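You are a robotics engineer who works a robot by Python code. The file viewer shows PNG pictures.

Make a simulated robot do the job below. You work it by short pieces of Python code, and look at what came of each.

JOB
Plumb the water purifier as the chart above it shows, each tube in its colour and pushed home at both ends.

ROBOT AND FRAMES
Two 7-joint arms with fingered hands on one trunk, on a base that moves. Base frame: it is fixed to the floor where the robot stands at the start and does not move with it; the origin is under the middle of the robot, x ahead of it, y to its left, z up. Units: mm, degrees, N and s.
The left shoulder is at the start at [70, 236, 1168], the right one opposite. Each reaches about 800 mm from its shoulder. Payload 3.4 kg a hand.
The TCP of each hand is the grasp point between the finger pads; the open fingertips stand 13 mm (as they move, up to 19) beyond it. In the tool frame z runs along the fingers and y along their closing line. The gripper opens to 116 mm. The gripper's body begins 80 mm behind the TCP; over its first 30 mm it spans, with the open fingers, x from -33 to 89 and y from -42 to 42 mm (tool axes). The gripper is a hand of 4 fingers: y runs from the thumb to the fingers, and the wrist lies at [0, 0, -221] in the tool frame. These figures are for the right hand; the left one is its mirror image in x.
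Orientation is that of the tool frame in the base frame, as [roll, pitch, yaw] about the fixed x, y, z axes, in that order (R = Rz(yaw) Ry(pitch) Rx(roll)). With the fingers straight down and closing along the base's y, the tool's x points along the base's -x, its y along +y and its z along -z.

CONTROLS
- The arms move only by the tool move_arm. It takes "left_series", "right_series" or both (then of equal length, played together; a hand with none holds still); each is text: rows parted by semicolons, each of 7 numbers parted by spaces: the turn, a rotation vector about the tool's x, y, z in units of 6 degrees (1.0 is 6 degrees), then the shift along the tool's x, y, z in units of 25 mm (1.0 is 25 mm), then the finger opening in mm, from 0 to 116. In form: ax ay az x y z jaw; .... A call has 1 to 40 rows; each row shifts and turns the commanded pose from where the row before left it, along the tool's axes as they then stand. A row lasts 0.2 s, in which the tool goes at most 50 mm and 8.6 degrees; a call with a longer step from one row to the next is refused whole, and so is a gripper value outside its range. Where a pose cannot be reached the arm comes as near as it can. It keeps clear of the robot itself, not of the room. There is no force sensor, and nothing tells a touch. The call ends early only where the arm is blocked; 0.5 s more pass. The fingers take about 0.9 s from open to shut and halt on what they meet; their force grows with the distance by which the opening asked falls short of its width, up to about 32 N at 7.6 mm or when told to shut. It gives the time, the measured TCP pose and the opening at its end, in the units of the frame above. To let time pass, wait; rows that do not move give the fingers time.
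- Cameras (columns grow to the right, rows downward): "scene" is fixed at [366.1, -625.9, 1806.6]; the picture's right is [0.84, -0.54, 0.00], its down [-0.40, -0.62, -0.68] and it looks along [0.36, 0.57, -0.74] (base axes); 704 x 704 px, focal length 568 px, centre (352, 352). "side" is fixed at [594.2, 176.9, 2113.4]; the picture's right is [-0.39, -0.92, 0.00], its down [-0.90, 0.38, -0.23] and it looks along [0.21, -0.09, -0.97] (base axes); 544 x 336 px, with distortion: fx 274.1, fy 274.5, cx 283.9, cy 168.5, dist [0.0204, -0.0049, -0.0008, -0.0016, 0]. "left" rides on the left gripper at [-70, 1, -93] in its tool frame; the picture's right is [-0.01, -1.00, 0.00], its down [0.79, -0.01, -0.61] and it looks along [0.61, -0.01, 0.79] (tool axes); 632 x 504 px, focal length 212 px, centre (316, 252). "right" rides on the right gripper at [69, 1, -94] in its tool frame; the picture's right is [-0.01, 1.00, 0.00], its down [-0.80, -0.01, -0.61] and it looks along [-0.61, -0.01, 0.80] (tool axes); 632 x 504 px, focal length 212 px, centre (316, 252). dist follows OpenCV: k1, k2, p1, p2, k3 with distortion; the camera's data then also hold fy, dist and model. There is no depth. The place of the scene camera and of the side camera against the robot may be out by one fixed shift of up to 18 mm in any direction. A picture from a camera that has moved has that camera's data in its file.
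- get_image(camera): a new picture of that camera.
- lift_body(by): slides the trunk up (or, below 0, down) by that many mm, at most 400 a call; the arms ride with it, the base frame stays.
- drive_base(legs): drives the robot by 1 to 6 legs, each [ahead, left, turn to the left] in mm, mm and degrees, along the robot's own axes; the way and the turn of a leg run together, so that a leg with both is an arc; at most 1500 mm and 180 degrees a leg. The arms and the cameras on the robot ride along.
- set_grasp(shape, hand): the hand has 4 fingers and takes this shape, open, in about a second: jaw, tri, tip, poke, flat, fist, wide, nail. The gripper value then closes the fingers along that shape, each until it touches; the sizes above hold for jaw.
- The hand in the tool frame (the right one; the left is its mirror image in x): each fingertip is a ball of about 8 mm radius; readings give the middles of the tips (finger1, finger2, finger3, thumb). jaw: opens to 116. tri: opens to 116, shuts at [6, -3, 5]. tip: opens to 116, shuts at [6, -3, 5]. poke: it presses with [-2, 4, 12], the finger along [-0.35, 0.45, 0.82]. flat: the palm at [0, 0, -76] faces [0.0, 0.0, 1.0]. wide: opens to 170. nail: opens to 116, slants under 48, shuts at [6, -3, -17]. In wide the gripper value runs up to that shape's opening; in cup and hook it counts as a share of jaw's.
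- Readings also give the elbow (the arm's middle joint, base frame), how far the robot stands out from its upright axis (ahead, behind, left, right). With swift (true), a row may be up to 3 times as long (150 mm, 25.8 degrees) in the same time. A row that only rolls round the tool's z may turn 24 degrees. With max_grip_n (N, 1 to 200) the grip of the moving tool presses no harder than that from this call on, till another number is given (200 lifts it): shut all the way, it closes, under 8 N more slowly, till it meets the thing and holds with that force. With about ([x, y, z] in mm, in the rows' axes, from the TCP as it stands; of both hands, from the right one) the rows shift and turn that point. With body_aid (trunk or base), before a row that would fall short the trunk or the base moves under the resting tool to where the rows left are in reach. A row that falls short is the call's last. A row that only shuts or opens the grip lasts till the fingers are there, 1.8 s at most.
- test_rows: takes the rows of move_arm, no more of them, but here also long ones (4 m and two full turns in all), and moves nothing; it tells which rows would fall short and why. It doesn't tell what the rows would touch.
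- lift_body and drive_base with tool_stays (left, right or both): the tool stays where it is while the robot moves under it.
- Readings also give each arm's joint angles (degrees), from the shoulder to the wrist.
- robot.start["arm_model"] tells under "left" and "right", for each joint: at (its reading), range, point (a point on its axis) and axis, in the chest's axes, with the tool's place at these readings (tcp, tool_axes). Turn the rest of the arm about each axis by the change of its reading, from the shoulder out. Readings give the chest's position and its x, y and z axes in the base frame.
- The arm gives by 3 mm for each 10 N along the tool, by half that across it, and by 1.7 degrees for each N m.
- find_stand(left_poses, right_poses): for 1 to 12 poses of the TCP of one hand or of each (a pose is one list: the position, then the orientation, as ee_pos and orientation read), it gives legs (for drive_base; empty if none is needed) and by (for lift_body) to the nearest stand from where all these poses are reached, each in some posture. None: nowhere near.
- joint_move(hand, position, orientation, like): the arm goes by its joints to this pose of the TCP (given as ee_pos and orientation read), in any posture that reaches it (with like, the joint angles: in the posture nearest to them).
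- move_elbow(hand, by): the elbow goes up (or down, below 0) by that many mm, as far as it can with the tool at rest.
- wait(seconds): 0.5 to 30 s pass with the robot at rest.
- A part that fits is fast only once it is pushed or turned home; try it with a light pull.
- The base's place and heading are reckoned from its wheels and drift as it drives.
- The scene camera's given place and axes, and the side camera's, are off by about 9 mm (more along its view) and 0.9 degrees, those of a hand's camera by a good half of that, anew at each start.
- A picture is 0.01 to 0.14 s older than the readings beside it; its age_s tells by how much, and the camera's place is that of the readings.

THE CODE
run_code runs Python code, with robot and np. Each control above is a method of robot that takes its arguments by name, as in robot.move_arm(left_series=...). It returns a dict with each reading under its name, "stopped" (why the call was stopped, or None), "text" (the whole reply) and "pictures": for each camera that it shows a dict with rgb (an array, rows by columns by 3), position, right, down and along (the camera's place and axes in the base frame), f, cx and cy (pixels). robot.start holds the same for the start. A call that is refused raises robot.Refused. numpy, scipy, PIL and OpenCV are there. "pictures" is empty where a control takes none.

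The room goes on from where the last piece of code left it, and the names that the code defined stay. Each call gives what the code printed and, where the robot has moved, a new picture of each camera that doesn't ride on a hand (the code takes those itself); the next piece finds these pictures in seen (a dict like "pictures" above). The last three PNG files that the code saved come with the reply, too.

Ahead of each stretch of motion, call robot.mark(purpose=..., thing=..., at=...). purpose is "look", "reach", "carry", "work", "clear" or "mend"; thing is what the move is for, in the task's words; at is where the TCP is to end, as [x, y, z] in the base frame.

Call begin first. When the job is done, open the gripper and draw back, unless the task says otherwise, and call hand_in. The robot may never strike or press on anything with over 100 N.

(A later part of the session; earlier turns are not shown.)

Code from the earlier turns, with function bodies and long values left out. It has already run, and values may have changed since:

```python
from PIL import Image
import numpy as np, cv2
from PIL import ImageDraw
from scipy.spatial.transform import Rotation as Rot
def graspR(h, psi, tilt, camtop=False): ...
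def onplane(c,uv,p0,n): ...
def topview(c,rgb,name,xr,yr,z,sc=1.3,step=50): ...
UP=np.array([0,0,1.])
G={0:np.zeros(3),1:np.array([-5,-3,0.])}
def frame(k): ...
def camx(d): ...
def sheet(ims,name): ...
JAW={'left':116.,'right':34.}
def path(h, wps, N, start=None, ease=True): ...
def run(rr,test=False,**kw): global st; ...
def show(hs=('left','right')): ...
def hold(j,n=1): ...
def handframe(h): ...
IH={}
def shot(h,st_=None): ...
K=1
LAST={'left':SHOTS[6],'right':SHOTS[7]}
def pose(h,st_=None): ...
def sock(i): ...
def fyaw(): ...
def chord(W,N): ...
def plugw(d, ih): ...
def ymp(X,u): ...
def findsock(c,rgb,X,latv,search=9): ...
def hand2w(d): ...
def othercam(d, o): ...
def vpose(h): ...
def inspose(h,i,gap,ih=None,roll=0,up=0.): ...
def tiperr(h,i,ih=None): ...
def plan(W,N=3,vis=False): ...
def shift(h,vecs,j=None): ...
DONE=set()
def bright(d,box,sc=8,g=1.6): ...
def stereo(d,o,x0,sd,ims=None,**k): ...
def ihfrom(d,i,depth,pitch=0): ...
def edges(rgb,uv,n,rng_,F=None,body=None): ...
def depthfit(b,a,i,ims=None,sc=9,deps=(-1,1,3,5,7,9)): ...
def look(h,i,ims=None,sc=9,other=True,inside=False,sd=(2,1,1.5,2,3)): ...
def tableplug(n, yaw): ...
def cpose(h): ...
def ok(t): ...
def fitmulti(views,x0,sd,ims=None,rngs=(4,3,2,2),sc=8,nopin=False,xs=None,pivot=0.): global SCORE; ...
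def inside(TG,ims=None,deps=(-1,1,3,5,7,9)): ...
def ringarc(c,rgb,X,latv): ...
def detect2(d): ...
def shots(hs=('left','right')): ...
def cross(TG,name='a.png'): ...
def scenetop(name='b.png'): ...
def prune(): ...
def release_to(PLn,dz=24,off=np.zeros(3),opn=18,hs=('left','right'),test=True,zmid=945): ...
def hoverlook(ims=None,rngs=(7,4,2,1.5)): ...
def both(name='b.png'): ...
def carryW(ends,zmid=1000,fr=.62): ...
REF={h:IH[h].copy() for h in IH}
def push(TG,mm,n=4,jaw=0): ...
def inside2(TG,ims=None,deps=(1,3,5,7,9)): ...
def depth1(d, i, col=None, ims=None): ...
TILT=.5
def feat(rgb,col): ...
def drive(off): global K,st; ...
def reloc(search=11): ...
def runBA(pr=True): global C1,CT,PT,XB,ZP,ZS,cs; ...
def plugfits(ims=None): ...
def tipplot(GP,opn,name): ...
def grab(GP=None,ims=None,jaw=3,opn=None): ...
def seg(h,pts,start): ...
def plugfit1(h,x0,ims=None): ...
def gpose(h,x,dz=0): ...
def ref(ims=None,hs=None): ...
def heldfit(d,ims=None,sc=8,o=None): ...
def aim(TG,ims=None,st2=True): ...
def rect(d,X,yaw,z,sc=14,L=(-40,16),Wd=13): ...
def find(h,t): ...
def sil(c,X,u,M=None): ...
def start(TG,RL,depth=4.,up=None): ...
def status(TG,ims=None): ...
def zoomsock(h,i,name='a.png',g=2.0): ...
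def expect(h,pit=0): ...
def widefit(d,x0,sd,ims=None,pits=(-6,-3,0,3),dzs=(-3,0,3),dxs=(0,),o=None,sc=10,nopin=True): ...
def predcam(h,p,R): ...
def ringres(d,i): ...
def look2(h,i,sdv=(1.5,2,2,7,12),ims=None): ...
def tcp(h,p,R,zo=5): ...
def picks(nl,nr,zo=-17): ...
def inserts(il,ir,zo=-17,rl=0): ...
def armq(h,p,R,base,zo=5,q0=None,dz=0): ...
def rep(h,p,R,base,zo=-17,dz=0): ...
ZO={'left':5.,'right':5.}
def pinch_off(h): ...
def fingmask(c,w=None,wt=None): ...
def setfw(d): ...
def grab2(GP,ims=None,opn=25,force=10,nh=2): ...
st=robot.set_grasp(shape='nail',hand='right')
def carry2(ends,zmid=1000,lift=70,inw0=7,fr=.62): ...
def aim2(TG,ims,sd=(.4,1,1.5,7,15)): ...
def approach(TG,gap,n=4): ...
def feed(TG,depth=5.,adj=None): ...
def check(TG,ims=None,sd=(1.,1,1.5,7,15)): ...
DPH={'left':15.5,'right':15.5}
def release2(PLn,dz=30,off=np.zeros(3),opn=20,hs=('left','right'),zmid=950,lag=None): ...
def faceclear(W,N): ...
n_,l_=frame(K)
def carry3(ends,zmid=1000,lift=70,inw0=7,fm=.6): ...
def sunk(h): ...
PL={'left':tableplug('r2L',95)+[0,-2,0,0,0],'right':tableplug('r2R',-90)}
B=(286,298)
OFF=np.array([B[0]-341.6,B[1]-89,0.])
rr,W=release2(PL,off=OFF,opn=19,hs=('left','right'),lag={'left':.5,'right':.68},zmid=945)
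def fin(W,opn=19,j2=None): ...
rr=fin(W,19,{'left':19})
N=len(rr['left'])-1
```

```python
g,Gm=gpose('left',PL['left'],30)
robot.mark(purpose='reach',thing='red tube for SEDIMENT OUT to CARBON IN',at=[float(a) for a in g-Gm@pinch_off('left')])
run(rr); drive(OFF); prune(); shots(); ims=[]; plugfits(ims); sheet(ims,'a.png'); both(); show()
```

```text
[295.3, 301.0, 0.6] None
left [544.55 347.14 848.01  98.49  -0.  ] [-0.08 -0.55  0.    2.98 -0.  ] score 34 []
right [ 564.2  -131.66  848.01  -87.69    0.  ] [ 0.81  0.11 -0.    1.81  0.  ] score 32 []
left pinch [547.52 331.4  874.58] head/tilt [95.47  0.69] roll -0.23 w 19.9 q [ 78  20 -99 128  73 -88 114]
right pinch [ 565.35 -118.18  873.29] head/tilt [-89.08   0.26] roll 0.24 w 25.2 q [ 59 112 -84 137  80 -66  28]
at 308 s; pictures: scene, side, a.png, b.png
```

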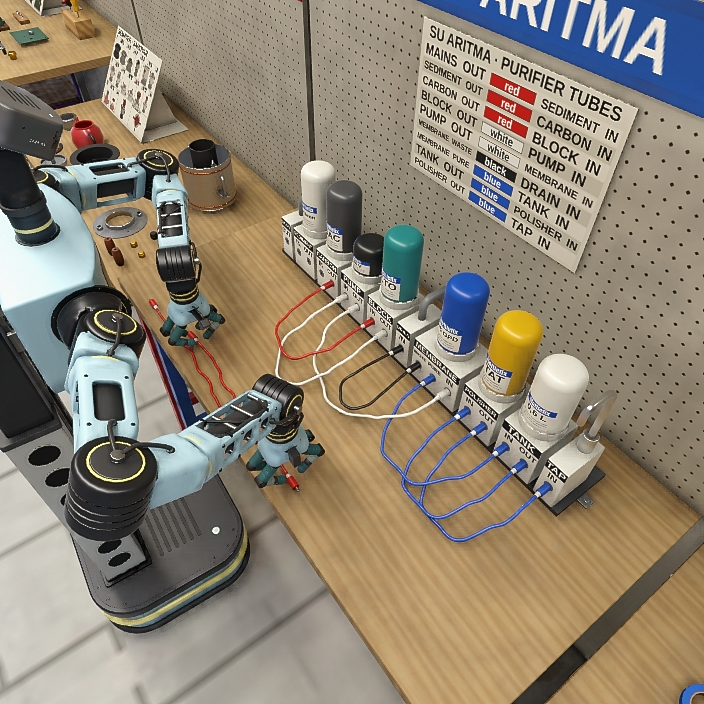

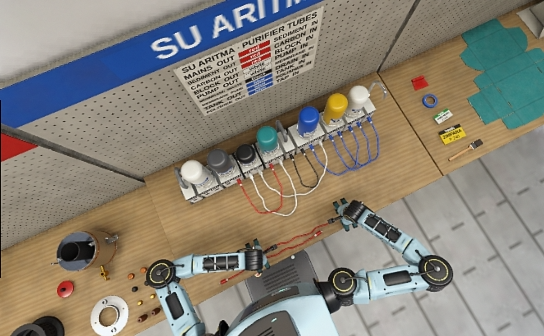

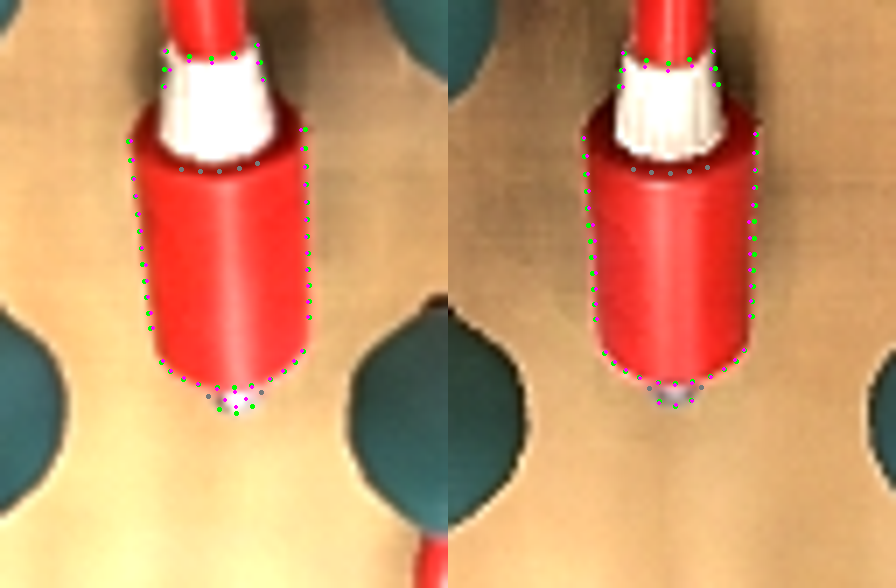

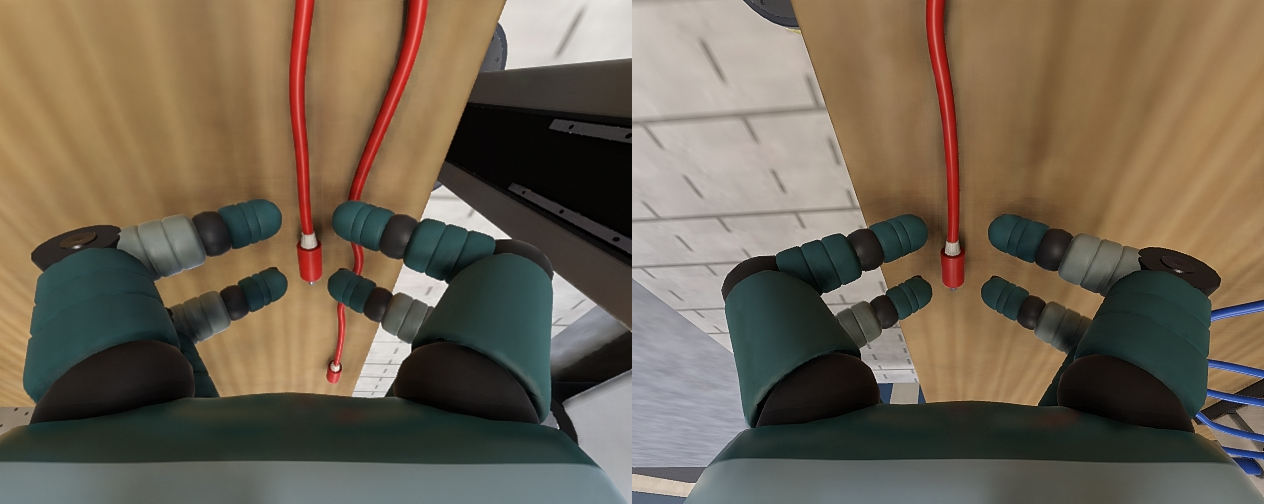

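```python
GP={h:gpose(h,PL[h],.8) for h in PL}
def tipplot2(h,p,R,opn,name):
    d=LAST[h]; xr=(p[0]-50,p[0]+40); yr=(p[1]-70,p[1]+50); sc=8
    im=Image.fromarray(topview(camx(d),d['rgb'],None,xr,yr,844,sc)); dr=ImageDraw.Draw(im)
    for tx in (-19,19):
        for sg in (-1,1):
            X=p+R@(np.array([tx,sg*(opn/2+8),ZO[h]])-pinch_off(h)); u=(yr[1]-X[1])*sc;v=(xr[1]-X[0])*sc
            dr.ellipse([u-8*sc,v-8*sc,u+8*sc,v+8*sc],outline=(0,255,0)); dr.ellipse([u-2,v-2,u+2,v+2],fill=(0,255,0))
    im.save(name)
tipplot2('left',*GP['left'],19,'a.png')
d=LAST['left']; c=camx(d); F=feat(d['rgb'],'red'); p,R=GP['left']; Rw=R@handframe('left').T
for v in (130,150,170,190,200,255,262,315,330):
    row=F[v,330:420]; k=np.where(row>60)[0]
    if len(k): X=onplane(c,np.array([330+k.mean()+.5,v+.5]),np.array([0,0,843.8]),UP); print(v,Rw.T@(X-p))
```

```text
130 [-63.89  33.4   -2.82]
150 [-56.04  30.74  -2.82]
170 [-47.28  28.01  -2.82]
190 [-37.45  25.46  -2.82]
200 [-31.98  26.69  -2.82]
255 [ 5.24 30.8  -2.82]
262 [11.11 31.32 -2.82]
315 [67.82 22.2  -2.82]
330 [89.73 23.41 -2.82]
at 308 s; pictures: a.png
```

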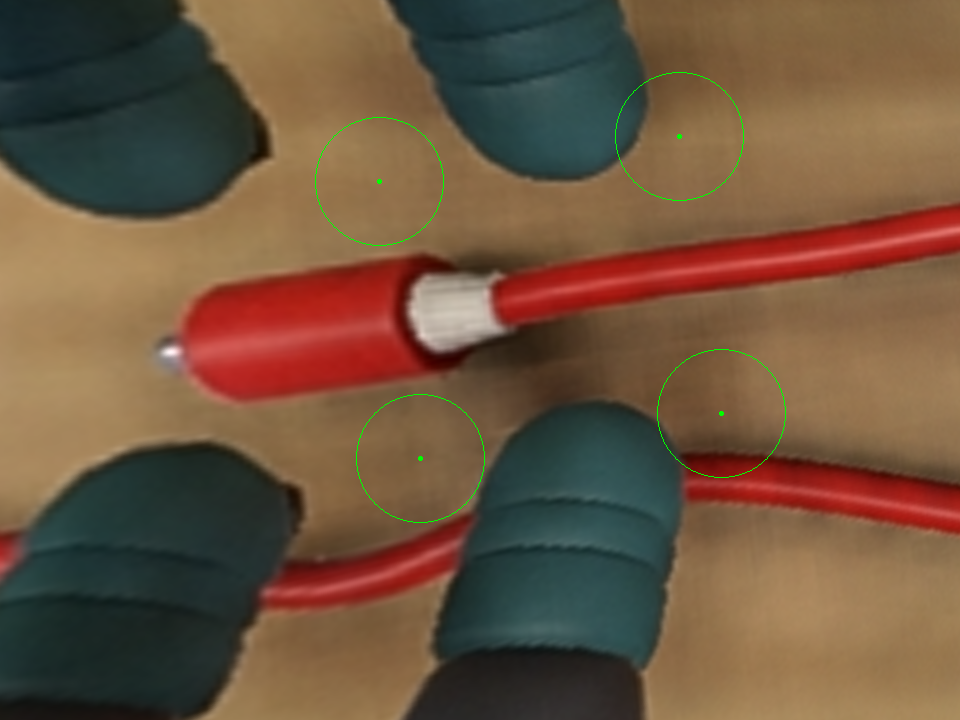

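```python
p,R=GP['left']; GP['left']=(p,graspR('left',PL['left'][3]+4.5,TILT))
def grab3(GP,opn,ims=None,force=8,nh=3):
    W={h:[(.55,GP[h][0]+UP*12,GP[h][1],opn[h]),(1,*GP[h],opn[h])] for h in GP}
    rr=plan(W,6,vis=True); rr={h:np.r_[rr[h],hold(opn[h]),hold(0,nh)] for h in rr}
    run(rr,max_grip_n=force); shot('left'); ref(ims,list(GP))
    if ims is not None: ims+=[bright(LAST[h],(240,190,390,330),3,1.3) for h in GP]
robot.mark(purpose='reach',thing='red tube, both plugs',at=[float(a) for a in GP['left'][0]-GP['left'][1]@pinch_off('left')])
ims=[]; grab3(GP,{'left':19,'right':25},ims); sheet(ims,'a.png'); show()
```

```text
left ih [13.44 -0.18 -1.38 -0.8  -0.72] score 21 pinch [545.76 333.41 849.04] tips [ 10.3  14.7 -14.3  -7.7] [-16.9 -17.9 -17.8 -17.4]
right ih [18.19 -0.3  -2.32 -0.08 -0.17] score 28 pinch [ 562.89 -114.23  850.12] tips [  9.7  16.  -15.8  -7.8] [-16.2 -17.5 -17.3 -17.8]
left pinch [545.76 333.41 849.04] head/tilt [102.82   0.  ] roll 0.18 w 5.1 q [  74   21 -101  126   68  -86  120]
right pinch [ 562.89 -114.23  850.12] head/tilt [-87.89   0.51] roll 0.05 w 5.0 q [ 56 109 -86 135  76 -63  29]
at 311 s; pictures: scene, side, a.png
```

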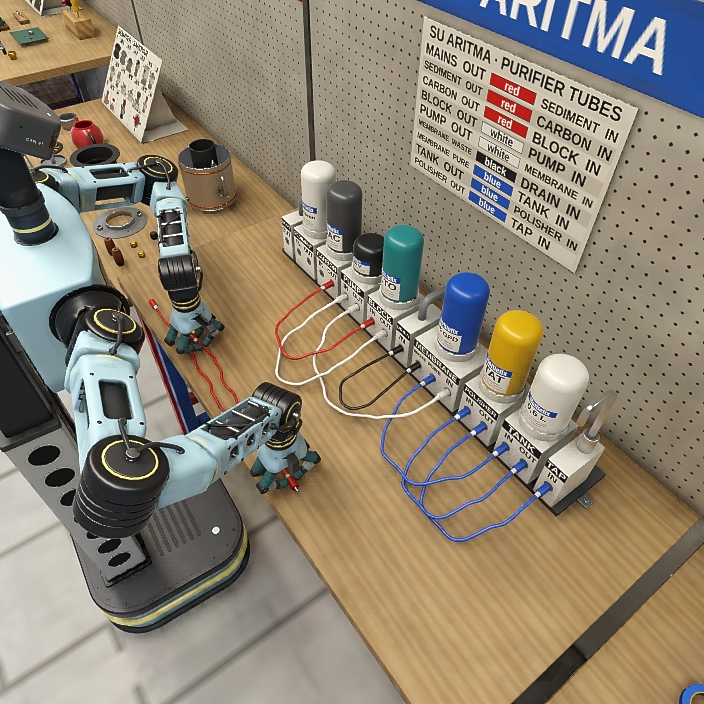

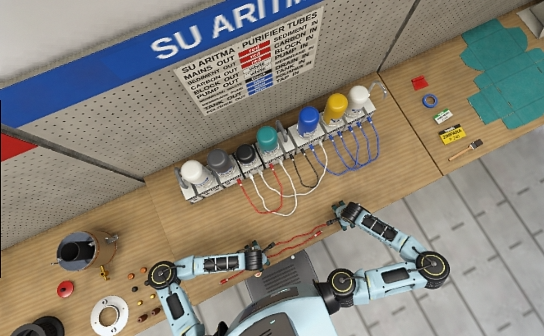

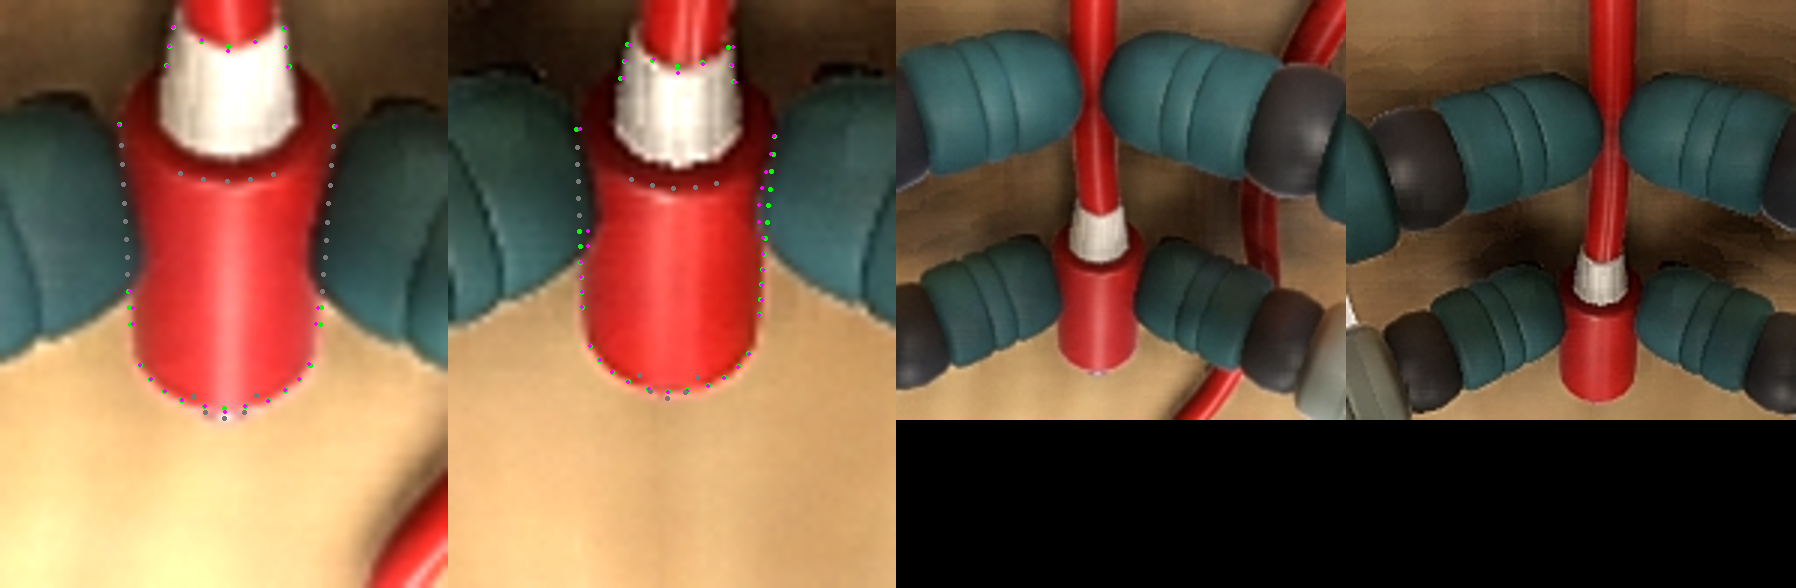

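```python
def ref2(h,z0=-1.6):
    d=LAST[h]; x,sd=stereo(d,None,[REF[h][0],0,z0,0,0],[3,2,.1,8,1],None,rngs=(2,1.5),pivot=DPH[h],xs=REF[h]); REF[h]=x; IH[h]=x.copy(); print(h,x)
for h in ('left','right'): ref2(h)
n_,l_=frame(K); RL={'left':-3,'right':-4}; UPS={'left':2.5,'right':2.5}
ends={'right':inspose('right',3,13,ih=sunk('right'),roll=-4,up=2.5)}; ends['right']=(ends['right'][0]+UP*4,ends['right'][1])
ends['left']=(np.array([828,490,915.]),Rot.from_rotvec(n_*np.radians(-7)).as_matrix()@graspR('left',4,4))
W=carry3(ends,zmid=995,lift=66)
for h in W: W[h][0][1][0]+=16
W['right'][1][1][0]+=10
rr=plan(W,12,vis=True); N=len(rr['left']); print(N,chord(W,N)); print(faceclear(W,N)); print(np.round(rr['right'][:6,3:6]*25,1))
t=run(rr,test=True)
if ok(t):
    robot.mark(purpose='carry',thing='red tube to CARBON IN and SEDIMENT OUT',at=[float(a) for a in ends['right'][0]-ends['right'][1]@pinch_off('right')])
    run(rr); prune(); print(reloc(13)); runBA(False); shots(); ims=[]; aim2({'left':2,'right':3},ims); ims+=[bright(LAST[h],(250,200,380,370),3,1.3) for h in ('left','right')]; sheet(ims,'a.png'); both(); show(); print(G[K])
```

```text
left [13.94 -0.25 -1.72 -0.9  -0.41]
right [17.33 -0.35 -1.78 -0.02 -0.54]
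28 [373. 372. 371. 369. 366. 361. 356. 350. 342. 329. 313. 296. 278. 261. 246. 233. 220. 208. 196. 186. 179. 175. 173. 173. 173. 173. 173. 173. 173.]
{'right': [271, 271, 270, 268, 266, 261, 254, 247, 236, 219, 199, 175, 152, 129, 110, 95, 82, 71, 62, 54, 47, 42, 39, 36, 33, 31, 29, 28, 27], 'left': [252, 252, 251, 249, 247, 243, 239, 234, 225, 210, 192, 171, 151, 131, 113, 100, 87, 76, 65, 57, 50, 44, 41, 37, 34, 32, 30, 30, 29]}
[[  0.1   0.4  -5.5]
 [  0.6   1.   -7.2]
 [  1.3   1.9  -8.6]
 [  2.3   3.1  -9.7]
 [  3.3   4.4 -10.6]
 [  4.2   5.7 -11. ]]
test: every row is in reach
left fingertips at the last pose, as now bent (base frame): [[790.0, 479.0, 911.0], [828.0, 479.0, 914.0], [826.0, 504.0, 911.0], [789.0, 496.0, 909.0]]
right fingertips at the last pose, as now bent (base frame): [[803.0, 327.0, 898.0], [841.0, 333.0, 901.0], [843.0, 307.0, 903.0], [805.0, 309.0, 899.0]]
right 0 [581.16 348.55] d [ 0.62 -0.09] r 10.02 n 48 rms 0.08 sc 0.95
right 3 [321.61 330.21] d [1.05 0.  ] r 9.98 n 40 rms 0.05 sc 0.79
2
left ih [13.75 -0.11 -4.   -0.73 -3.48] [0.38 0.15 0.29 0.44 0.82] 16 tip [-20.63 115.15   9.49  -0.43   0.24] ['s0'] [  8.9  12.2 -13.1  -8.8] [-18.4 -17.6 -18.1 -17.4]
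right ih [17.19  0.07 -4.57  0.14 -4.5 ] [0.39 0.14 0.28 0.42 0.73] 17 tip [-14.04   1.37  -1.46   0.01  -0.15] ['s0', 's3', 's2', 's4', 's6'] [  9.7  13.2 -12.6  -7.8] [-16.2 -17.7 -17.9 -17.8]
left pinch [827.13 490.51 912.37] head/tilt [4.78 4.06] roll 6.69 w 5.0 q [ 80  46 -85  95  84 -80 -38]
right pinch [842.52 319.92 901.8 ] head/tilt [4.23 4.83] roll -4.25 w 3.8 q [ 79   5 -85  66  72 -90 -32]
[0.65 8.5  0.56]
at 321 s; pictures: scene, side, a.png, b.png
```

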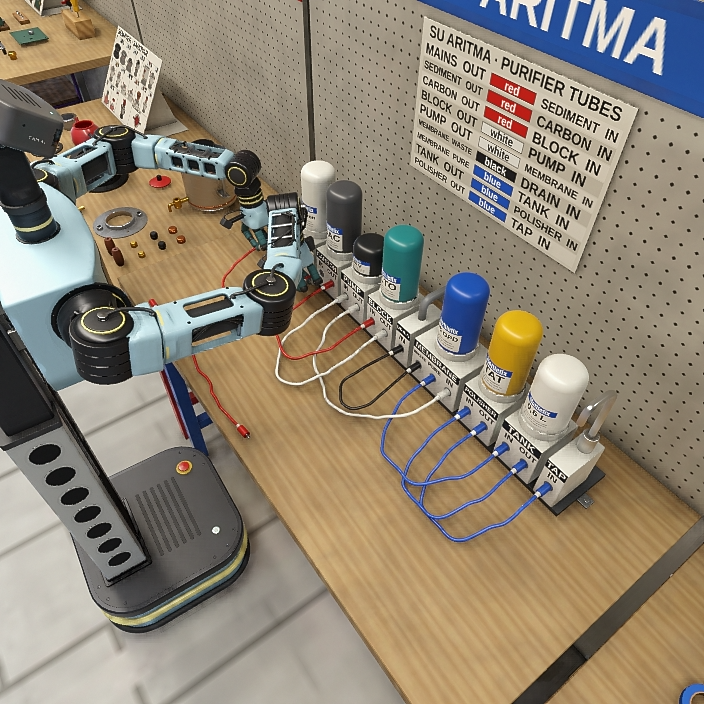

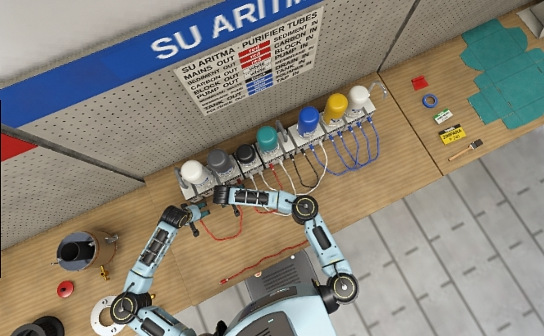

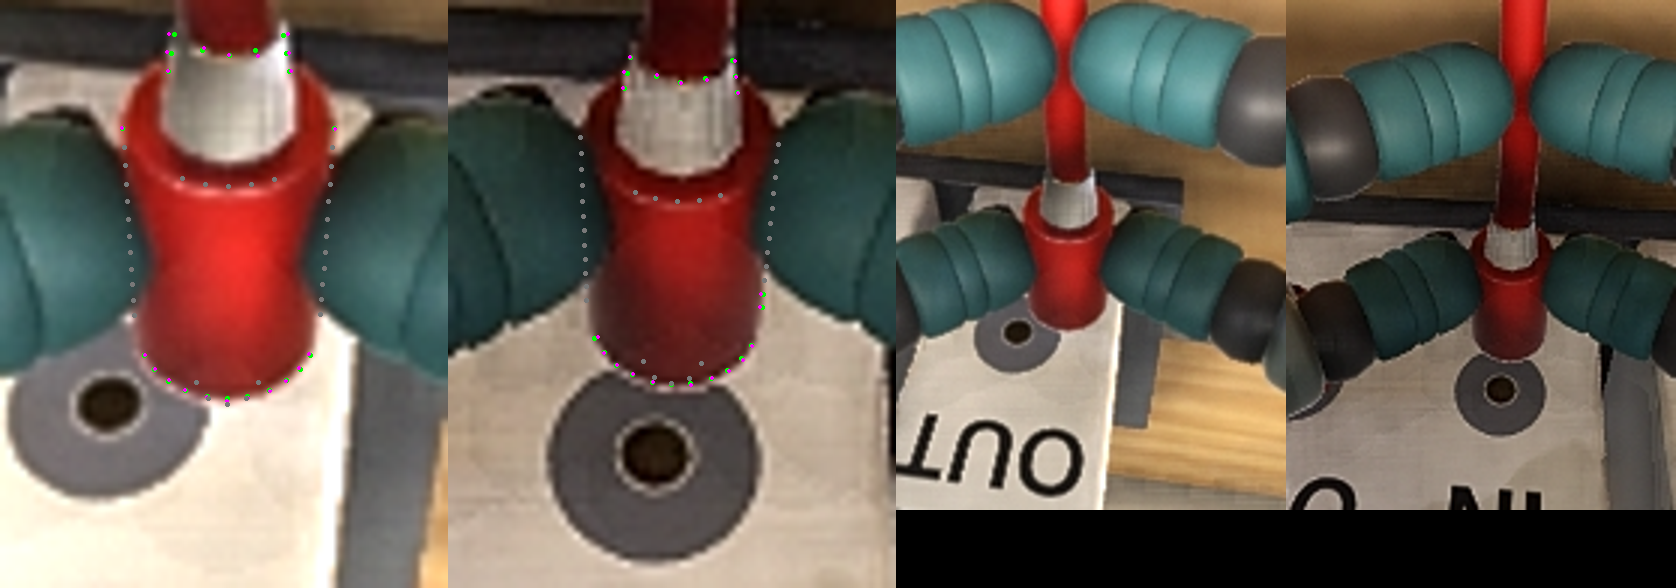

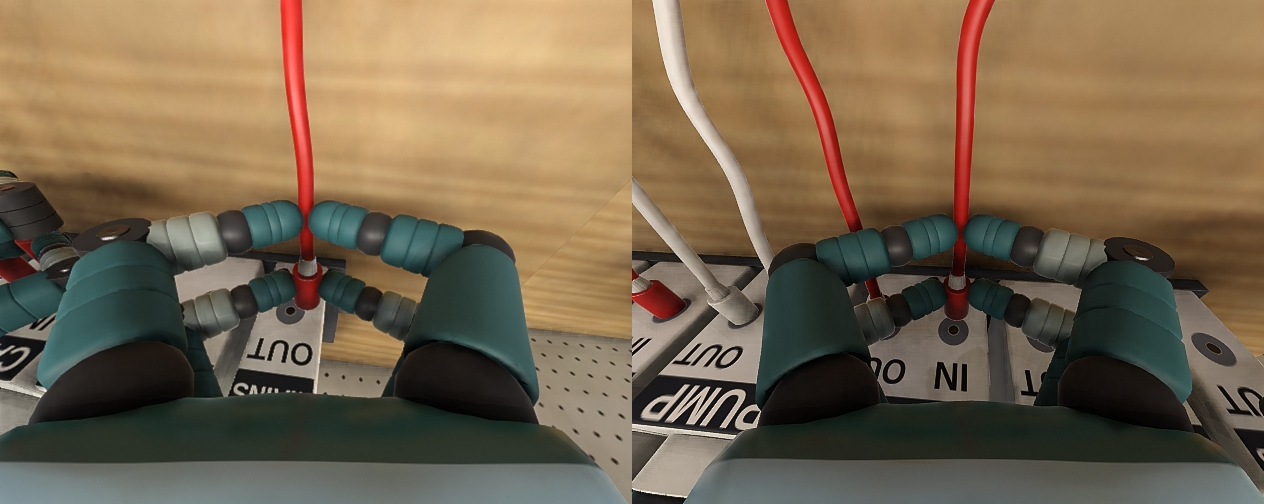

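```python
TG={'right':3}; e,E=inspose('right',3,3,roll=RL['right'],up=UPS['right'])
robot.mark(purpose='work',thing='red tube, plug into CARBON IN',at=[float(a) for a in e-E@pinch_off('right')])
approach(TG,3); shots(); ims=[]; aim2(TG,ims); ims+=[bright(LAST[h],(250,200,380,370),3,1.3) for h in TG]; sheet(ims,'a.png'); show(['right'])
```

```text
right ih [17.21 -0.35 -4.85 -0.72 -5.65] [0.39 0.17 0.29 0.48 0.82] 14 tip [-2.73 -1.2  -0.57 -0.5   1.31] ['s0', 's3', 's6', 's7'] [  9.7  13.2 -12.6  -7.8] [-16.2 -17.7 -17.9 -17.8]
right pinch [852.96 318.97 902.32] head/tilt [4.69 7.39] roll -3.88 w 3.8 q [ 79   5 -85  66  70 -88 -32]
at 322 s; pictures: scene, side, a.png
```

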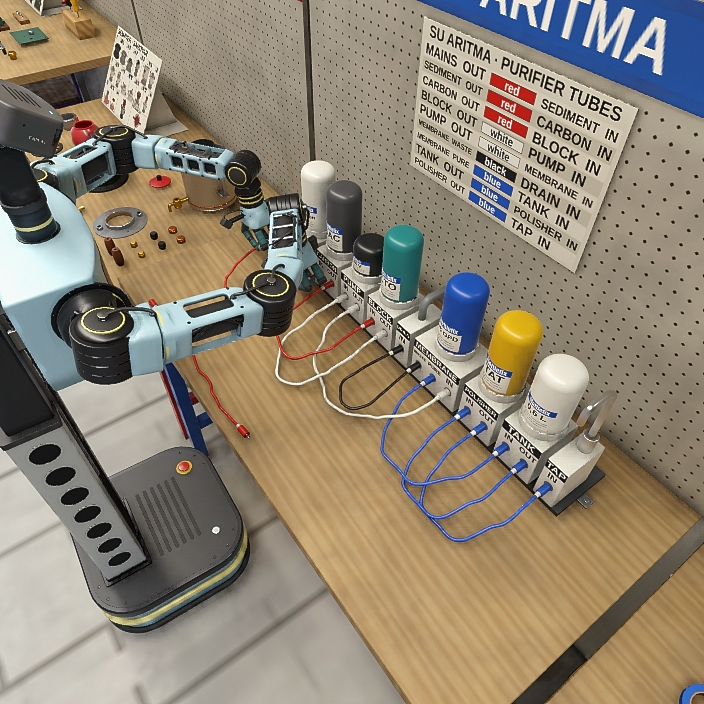

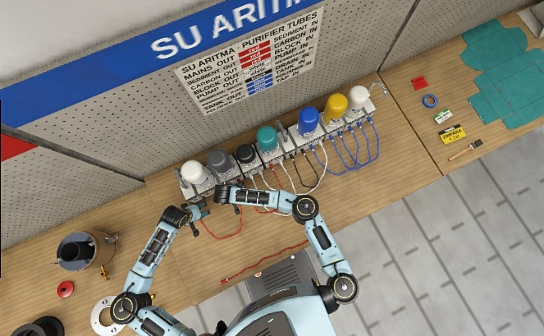

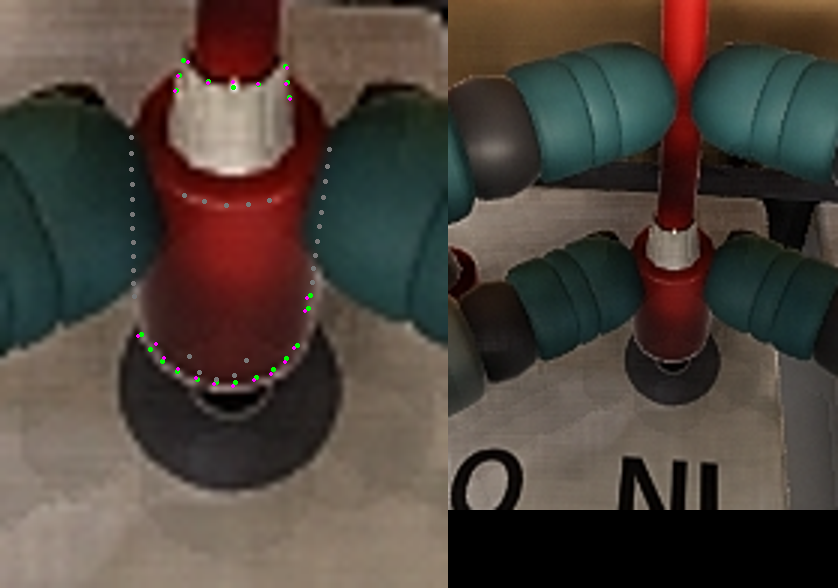

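```python
feed(TG,5.,{'right':-l_*.25+UP*.05}); DONE.update(TG.values()); check(TG)
```

```text
right ih [16.89  0.1  -5.13  0.45 -4.27] 16 tip [ 2.72  1.16 -0.18  0.69  2.81] d1 1.6 p2f 23.7 [  9.7  11.5 -11.9  -7.8] -0.0021
at 324 s; pictures: scene, side, a.png
```

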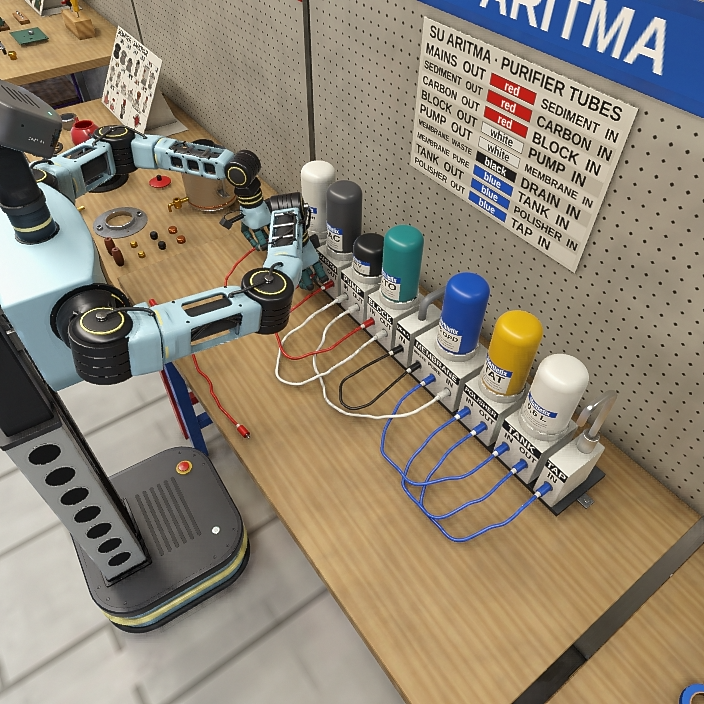

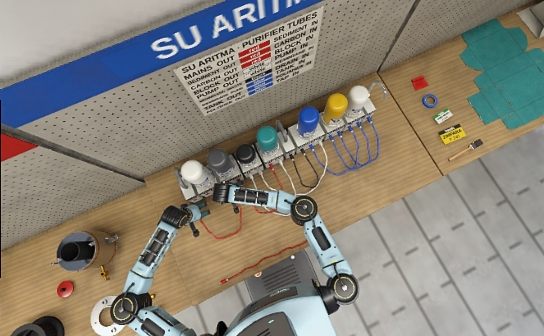

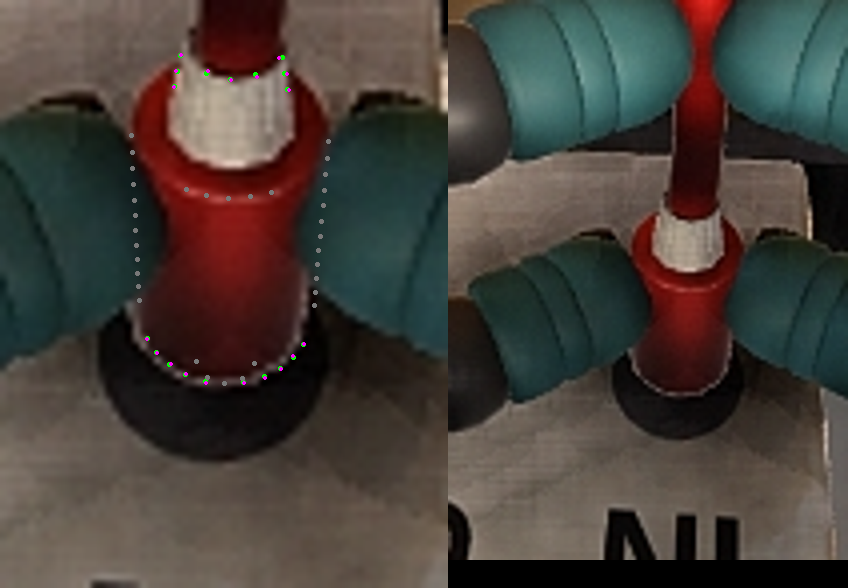

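```python
robot.mark(purpose='work',thing='red tube, plug into CARBON IN',at=[float(a) for a in np.array(st['right_ee_pos'])+n_*7])
run({'right':shift('right',[n_*1.6-l_*.5,n_*2.1-l_*.2,n_*2.1,n_*2.2,n_*2.2,n_*0],0)},max_grip_n=10); check(TG)
```

```text
right ih [16.12 -0.04 -7.41 -0.27 -6.78] 11 tip [10.41  0.4  -1.14 -0.09  0.41] d1 8.0 p2f 15.5 [  9.6  12.7 -11.9  -7.8] -0.0008
at 326 s; pictures: scene, side, a.png
```

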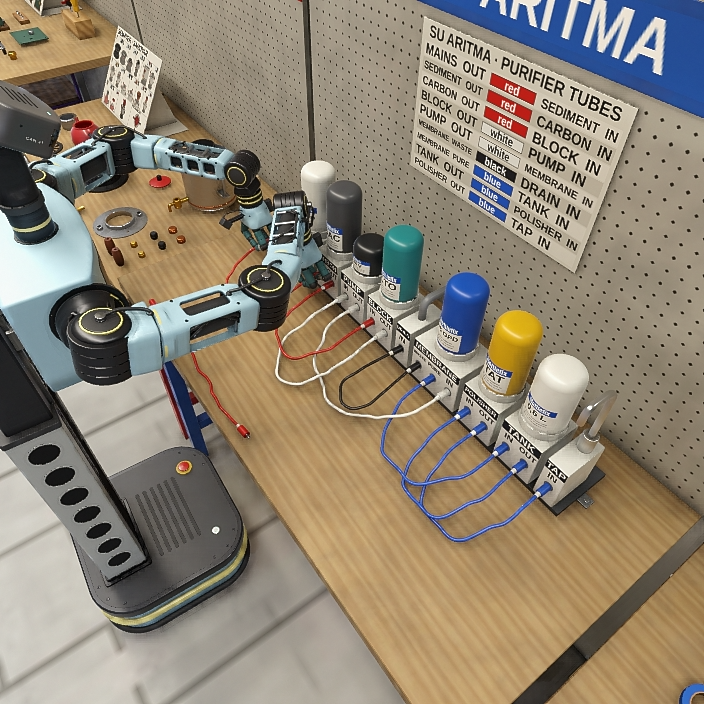

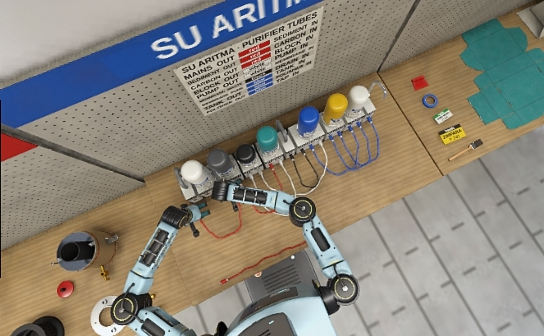

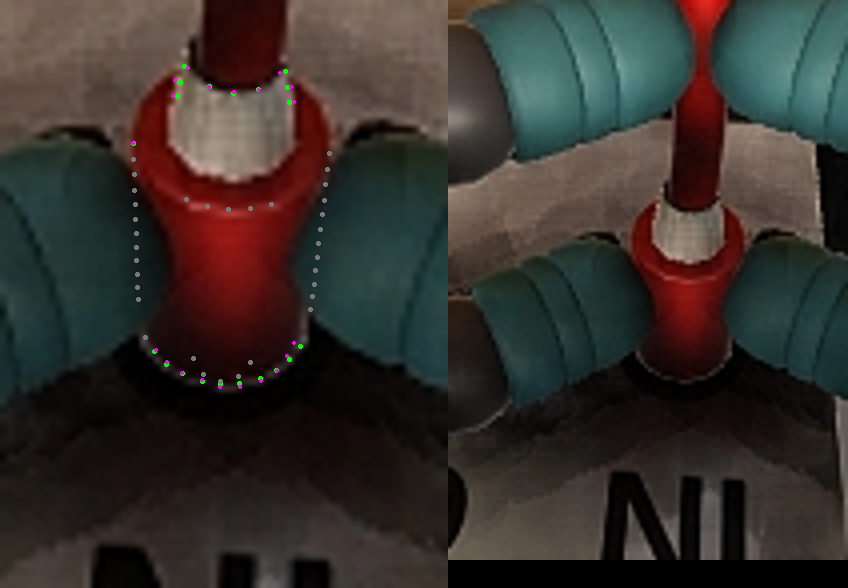

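```python
robot.mark(purpose='work',thing='red tube, light pull at CARBON IN',at=[float(a) for a in np.array(st['right_ee_pos'])-n_*2])
push(TG,-7.5,n=3,jaw=0); check(TG); ims=[]; aim2({'left':2},ims); print(depth1(LAST['right'],3,col='red',ims=ims)); ims.append(bright(LAST['right'],(285,280,355,350),8,4)); sheet(ims,'b.png')
```

```text
right ih [16.65 -0.   -6.31  0.31 -6.5 ] 12 tip [ 8.25  0.54 -0.09  0.42  0.59] d1 8.0 p2f 18.0 [  9.6  12.4 -11.9  -7.8] -0.0034
left ih [13.71 -0.15 -4.31 -0.88 -4.53] [0.38 0.15 0.29 0.44 0.83] 16 tip [-20.53 115.14   9.11  -0.73  -0.86] ['s0'] [  8.9  12.2 -13.1  -8.8] [-18.4 -17.6 -18.1 -17.4]
7.998485831670642
at 327 s; pictures: scene, side, a.png, b.png
```

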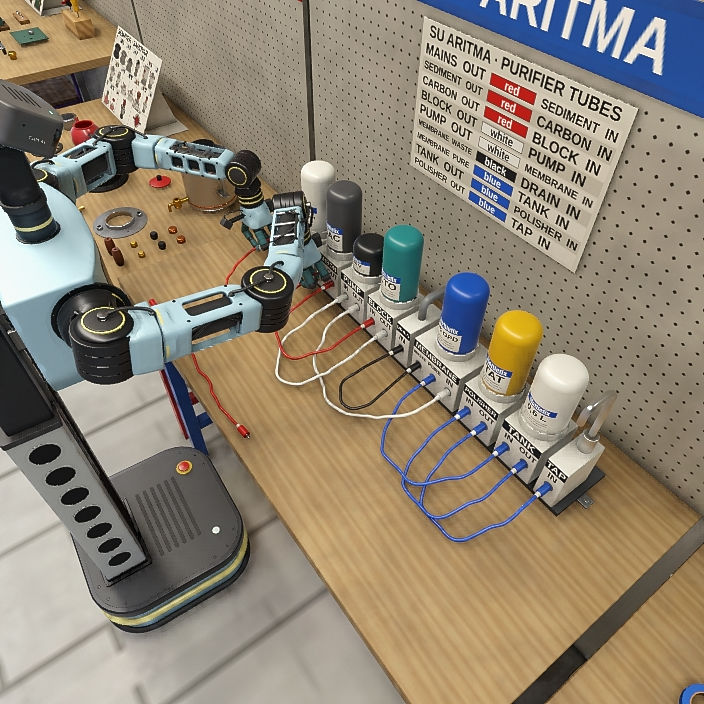

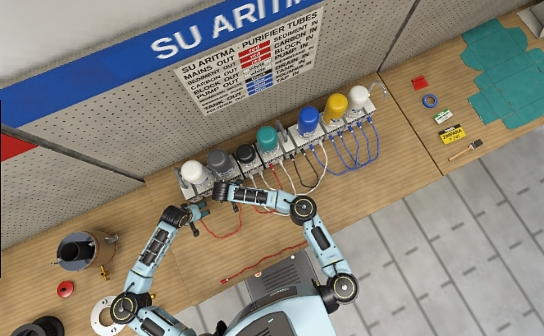

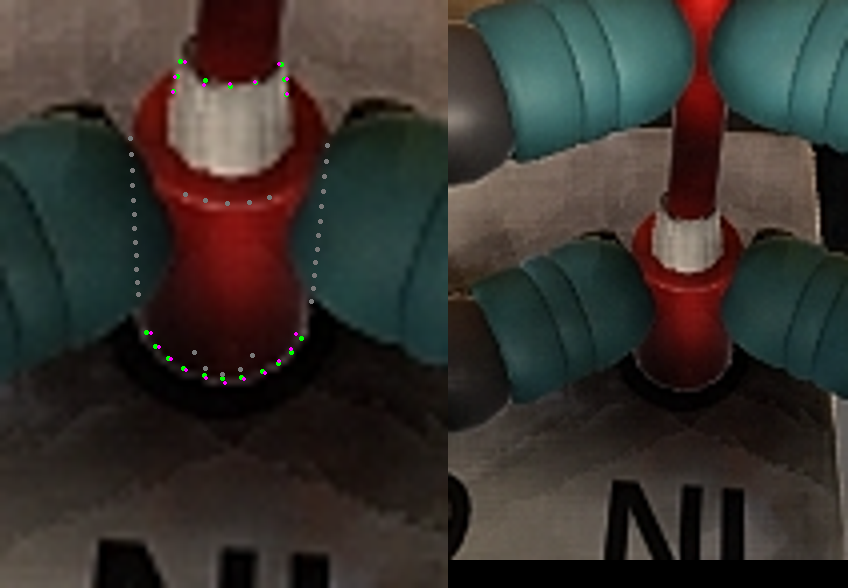

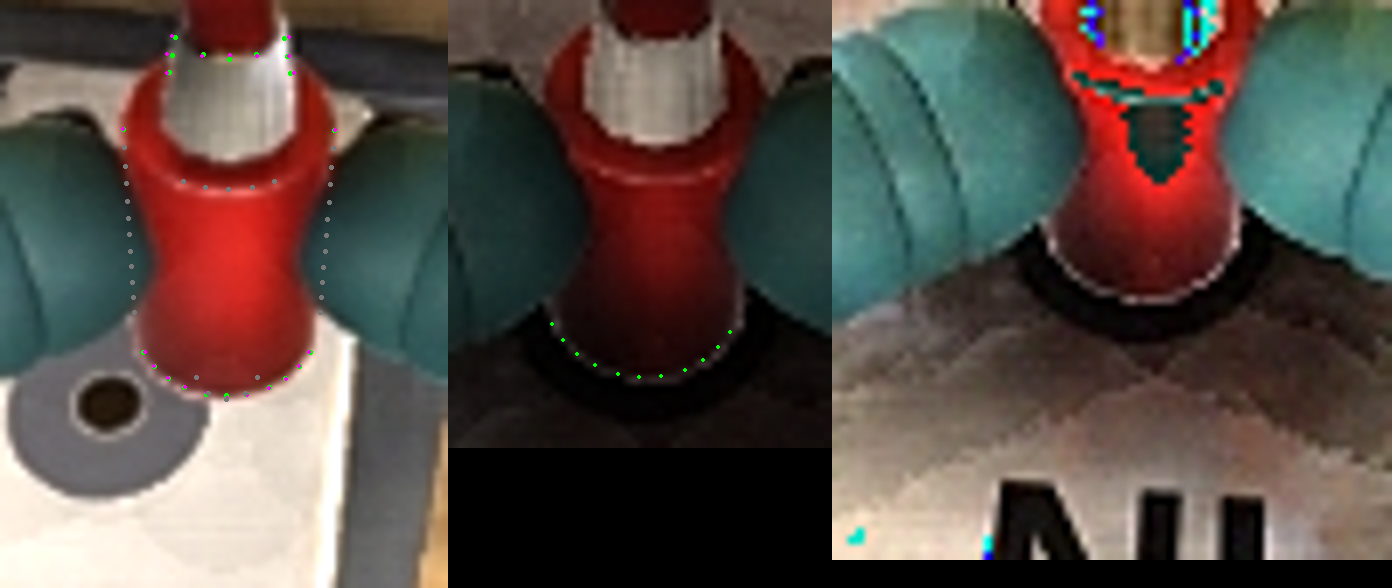

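```python
B=(178,301); OFF=np.array([B[0]-295.3,0,0.])
PLn={'left':tableplug('r1L',92)+[0,-2,0,0,0],'right':tableplug('r1R',-85)}; print(PLn)
for h in PLn: print(h,rep(h,*gpose(h,PLn[h]),B),rep(h,*gpose(h,PLn[h],70),B))
n_,l_=frame(K); RL={'left':-3,'right':-4}; UPS={'left':2.5,'right':2.5}
pL,RL_=vpose('left'); pR,RR_=vpose('right')
e,E=inspose('left',2,5,roll=RL['left'],up=2.5)
g,Gm=gpose('right',PLn['right'],46); g=g-OFF; rv=Rot.from_matrix(Gm@RR_.T).as_rotvec(); JAW['right']=19
p1=pR+RR_@np.array([0,0,-30])-n_*12; m=p1+(g-p1)*.58; m[2]=945
W={'right':[(.16,p1,RR_,19),(.6,m,Rot.from_rotvec(rv*.55).as_matrix()@RR_,25),(1,g,Gm,25)],
   'left':[(.22,pL+[0,-1,0],RL_,0),(.8,e-n_*11+l_*10+UP*5,E,0),(1,e,E,0)]}
rr=plan(W,10,vis=True); rr['right']=np.r_[hold(19),rr['right']]; rr['left']=np.r_[hold(0),rr['left']]; rr['right'][:,6]=np.where(rr['right'][:,6]>21,25,19); N=len(rr['left'])-1
print(N,[int(np.linalg.norm(a[0]-b[0])) for a,b in zip(path('left',W['left'],N),path('right',W['right'],N))]); print(faceclear(W,N))
t=run(rr,test=True)
if ok(t):
    robot.mark(purpose='carry',thing='red tube, plug to SEDIMENT OUT',at=[float(a) for a in e-E@pinch_off('left')])
    run(rr); prune(); shots(); TG={'left':2}; ims=[]; aim2(TG,ims); ims+=[bright(LAST[h],(250,200,380,370),3,1.3) for h in TG]; sheet(ims,'a.png'); both(); show()
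```

```text
{'left': array([504.83, 505.05, 848.  ,  92.58,   0.  ]), 'right': array([535.15,  23.51, 848.  , -84.42,   0.  ])}
left [82, 55, -108, 131, 70, -76, 82] [91, 58, -102, 136, 82, -82, 81]
right [57, 70, -80, 128, 68, -81, 53] [65, 73, -74, 133, 79, -89, 53]
24 [174, 173, 172, 172, 171, 171, 171, 178, 189, 204, 221, 239, 256, 272, 283, 293, 304, 316, 330, 344, 356, 367, 377, 386, 392]
{'right': [9, 10, 12, 14, 18, 23, 29, 35, 42, 50, 58, 68, 77, 87, 97, 107, 116, 126, 135, 144, 152, 159, 166, 171, 175], 'left': [30, 30, 30, 30, 30, 30, 30, 30, 30, 31, 31, 32, 32, 32, 32, 31, 31, 30, 28, 27, 25, 22, 21, 19, 18]}
test: every row is in reach
left fingertips at the last pose, as now bent (base frame): [[814.0, 364.0, 898.0], [851.0, 365.0, 903.0], [849.0, 389.0, 902.0], [812.0, 382.0, 897.0]]
right fingertips at the last pose, as now bent (base frame): [[655.0, 76.0, 889.0], [662.0, 39.0, 890.0], [638.0, 36.0, 891.0], [638.0, 75.0, 889.0]]
left ih [13.83 -0.4  -4.8  -1.33 -5.25] [0.38 0.17 0.29 0.47 0.72] 15 tip [-5.14 -0.43 -1.63 -0.68  1.3 ] ['s2'] [  8.9  12.2 -13.1  -8.8] [-18.4 -17.6 -18.1 -17.4]
left pinch [850.58 376.61 901.94] head/tilt [4.99 7.  ] roll 3.24 w 4.5 q [ 81  24 -88  82  77 -81 -27]
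right pinch [651.06  36.66 890.17] head/tilt [-84.42   0.51] roll -0.02 w 25.1 q [ 62  73 -75 132  75 -87  54]
at 334 s; pictures: scene, side, a.png, b.png
```

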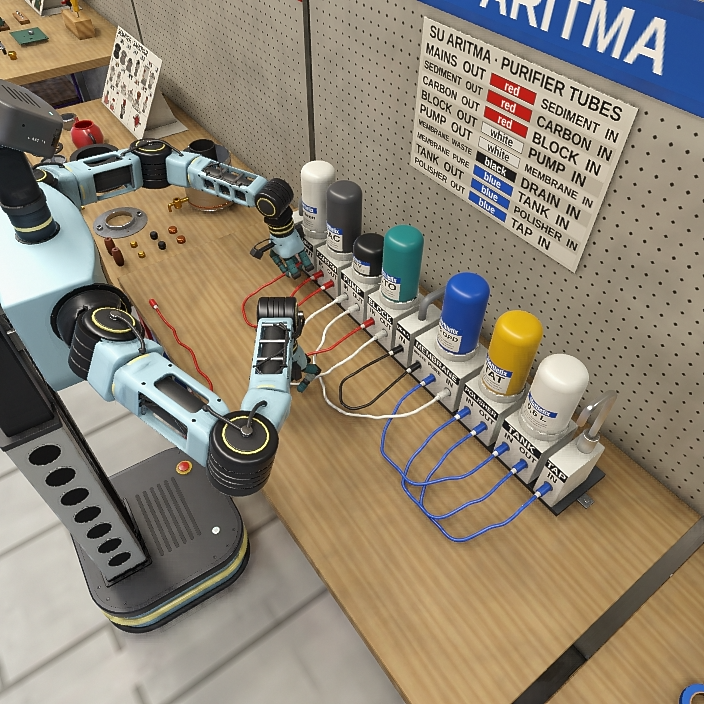

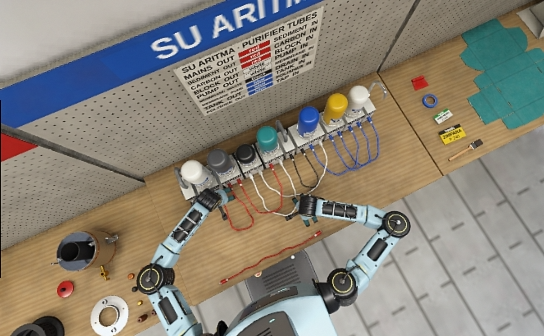

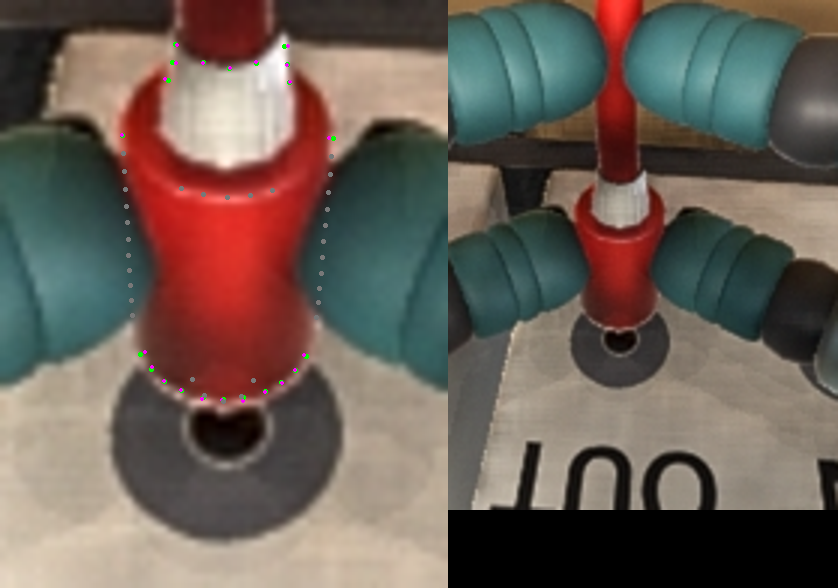

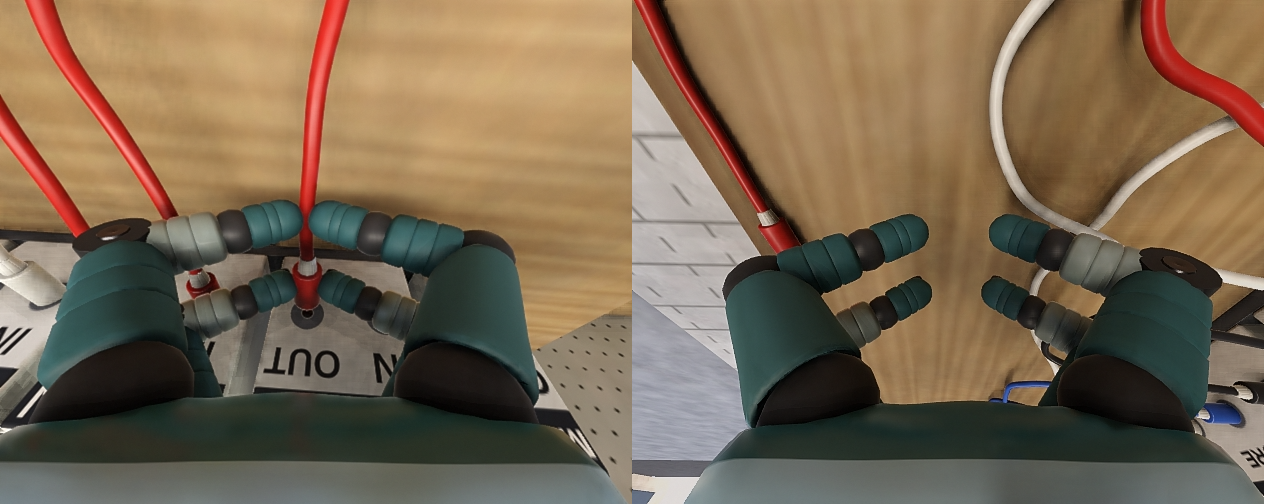

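```python
robot.mark(purpose='work',thing='red tube, plug into SEDIMENT OUT',at=[float(a) for a in np.array(st['left_ee_pos'])+n_*8])
e=tiperr('left',2); c=-l_*e[1]-UP*(e[2]-.05); rest=4.5-e[0]-1.5
run({'left':shift('left',[c+n_*1.5,n_*rest*.28,n_*rest*.26,n_*rest*.23,n_*rest*.23,n_*0],0)}); DONE.add(2); check(TG)
```

```text
left ih [13.75 -0.04 -6.1  -0.42 -5.  ] 17 tip [ 3.13  0.07 -0.63  0.14  1.65] d1 1.7 p2f 20.2 [  8.9  12.  -12.5  -8.8] -0.0017
at 335 s; pictures: scene, side, a.png
```

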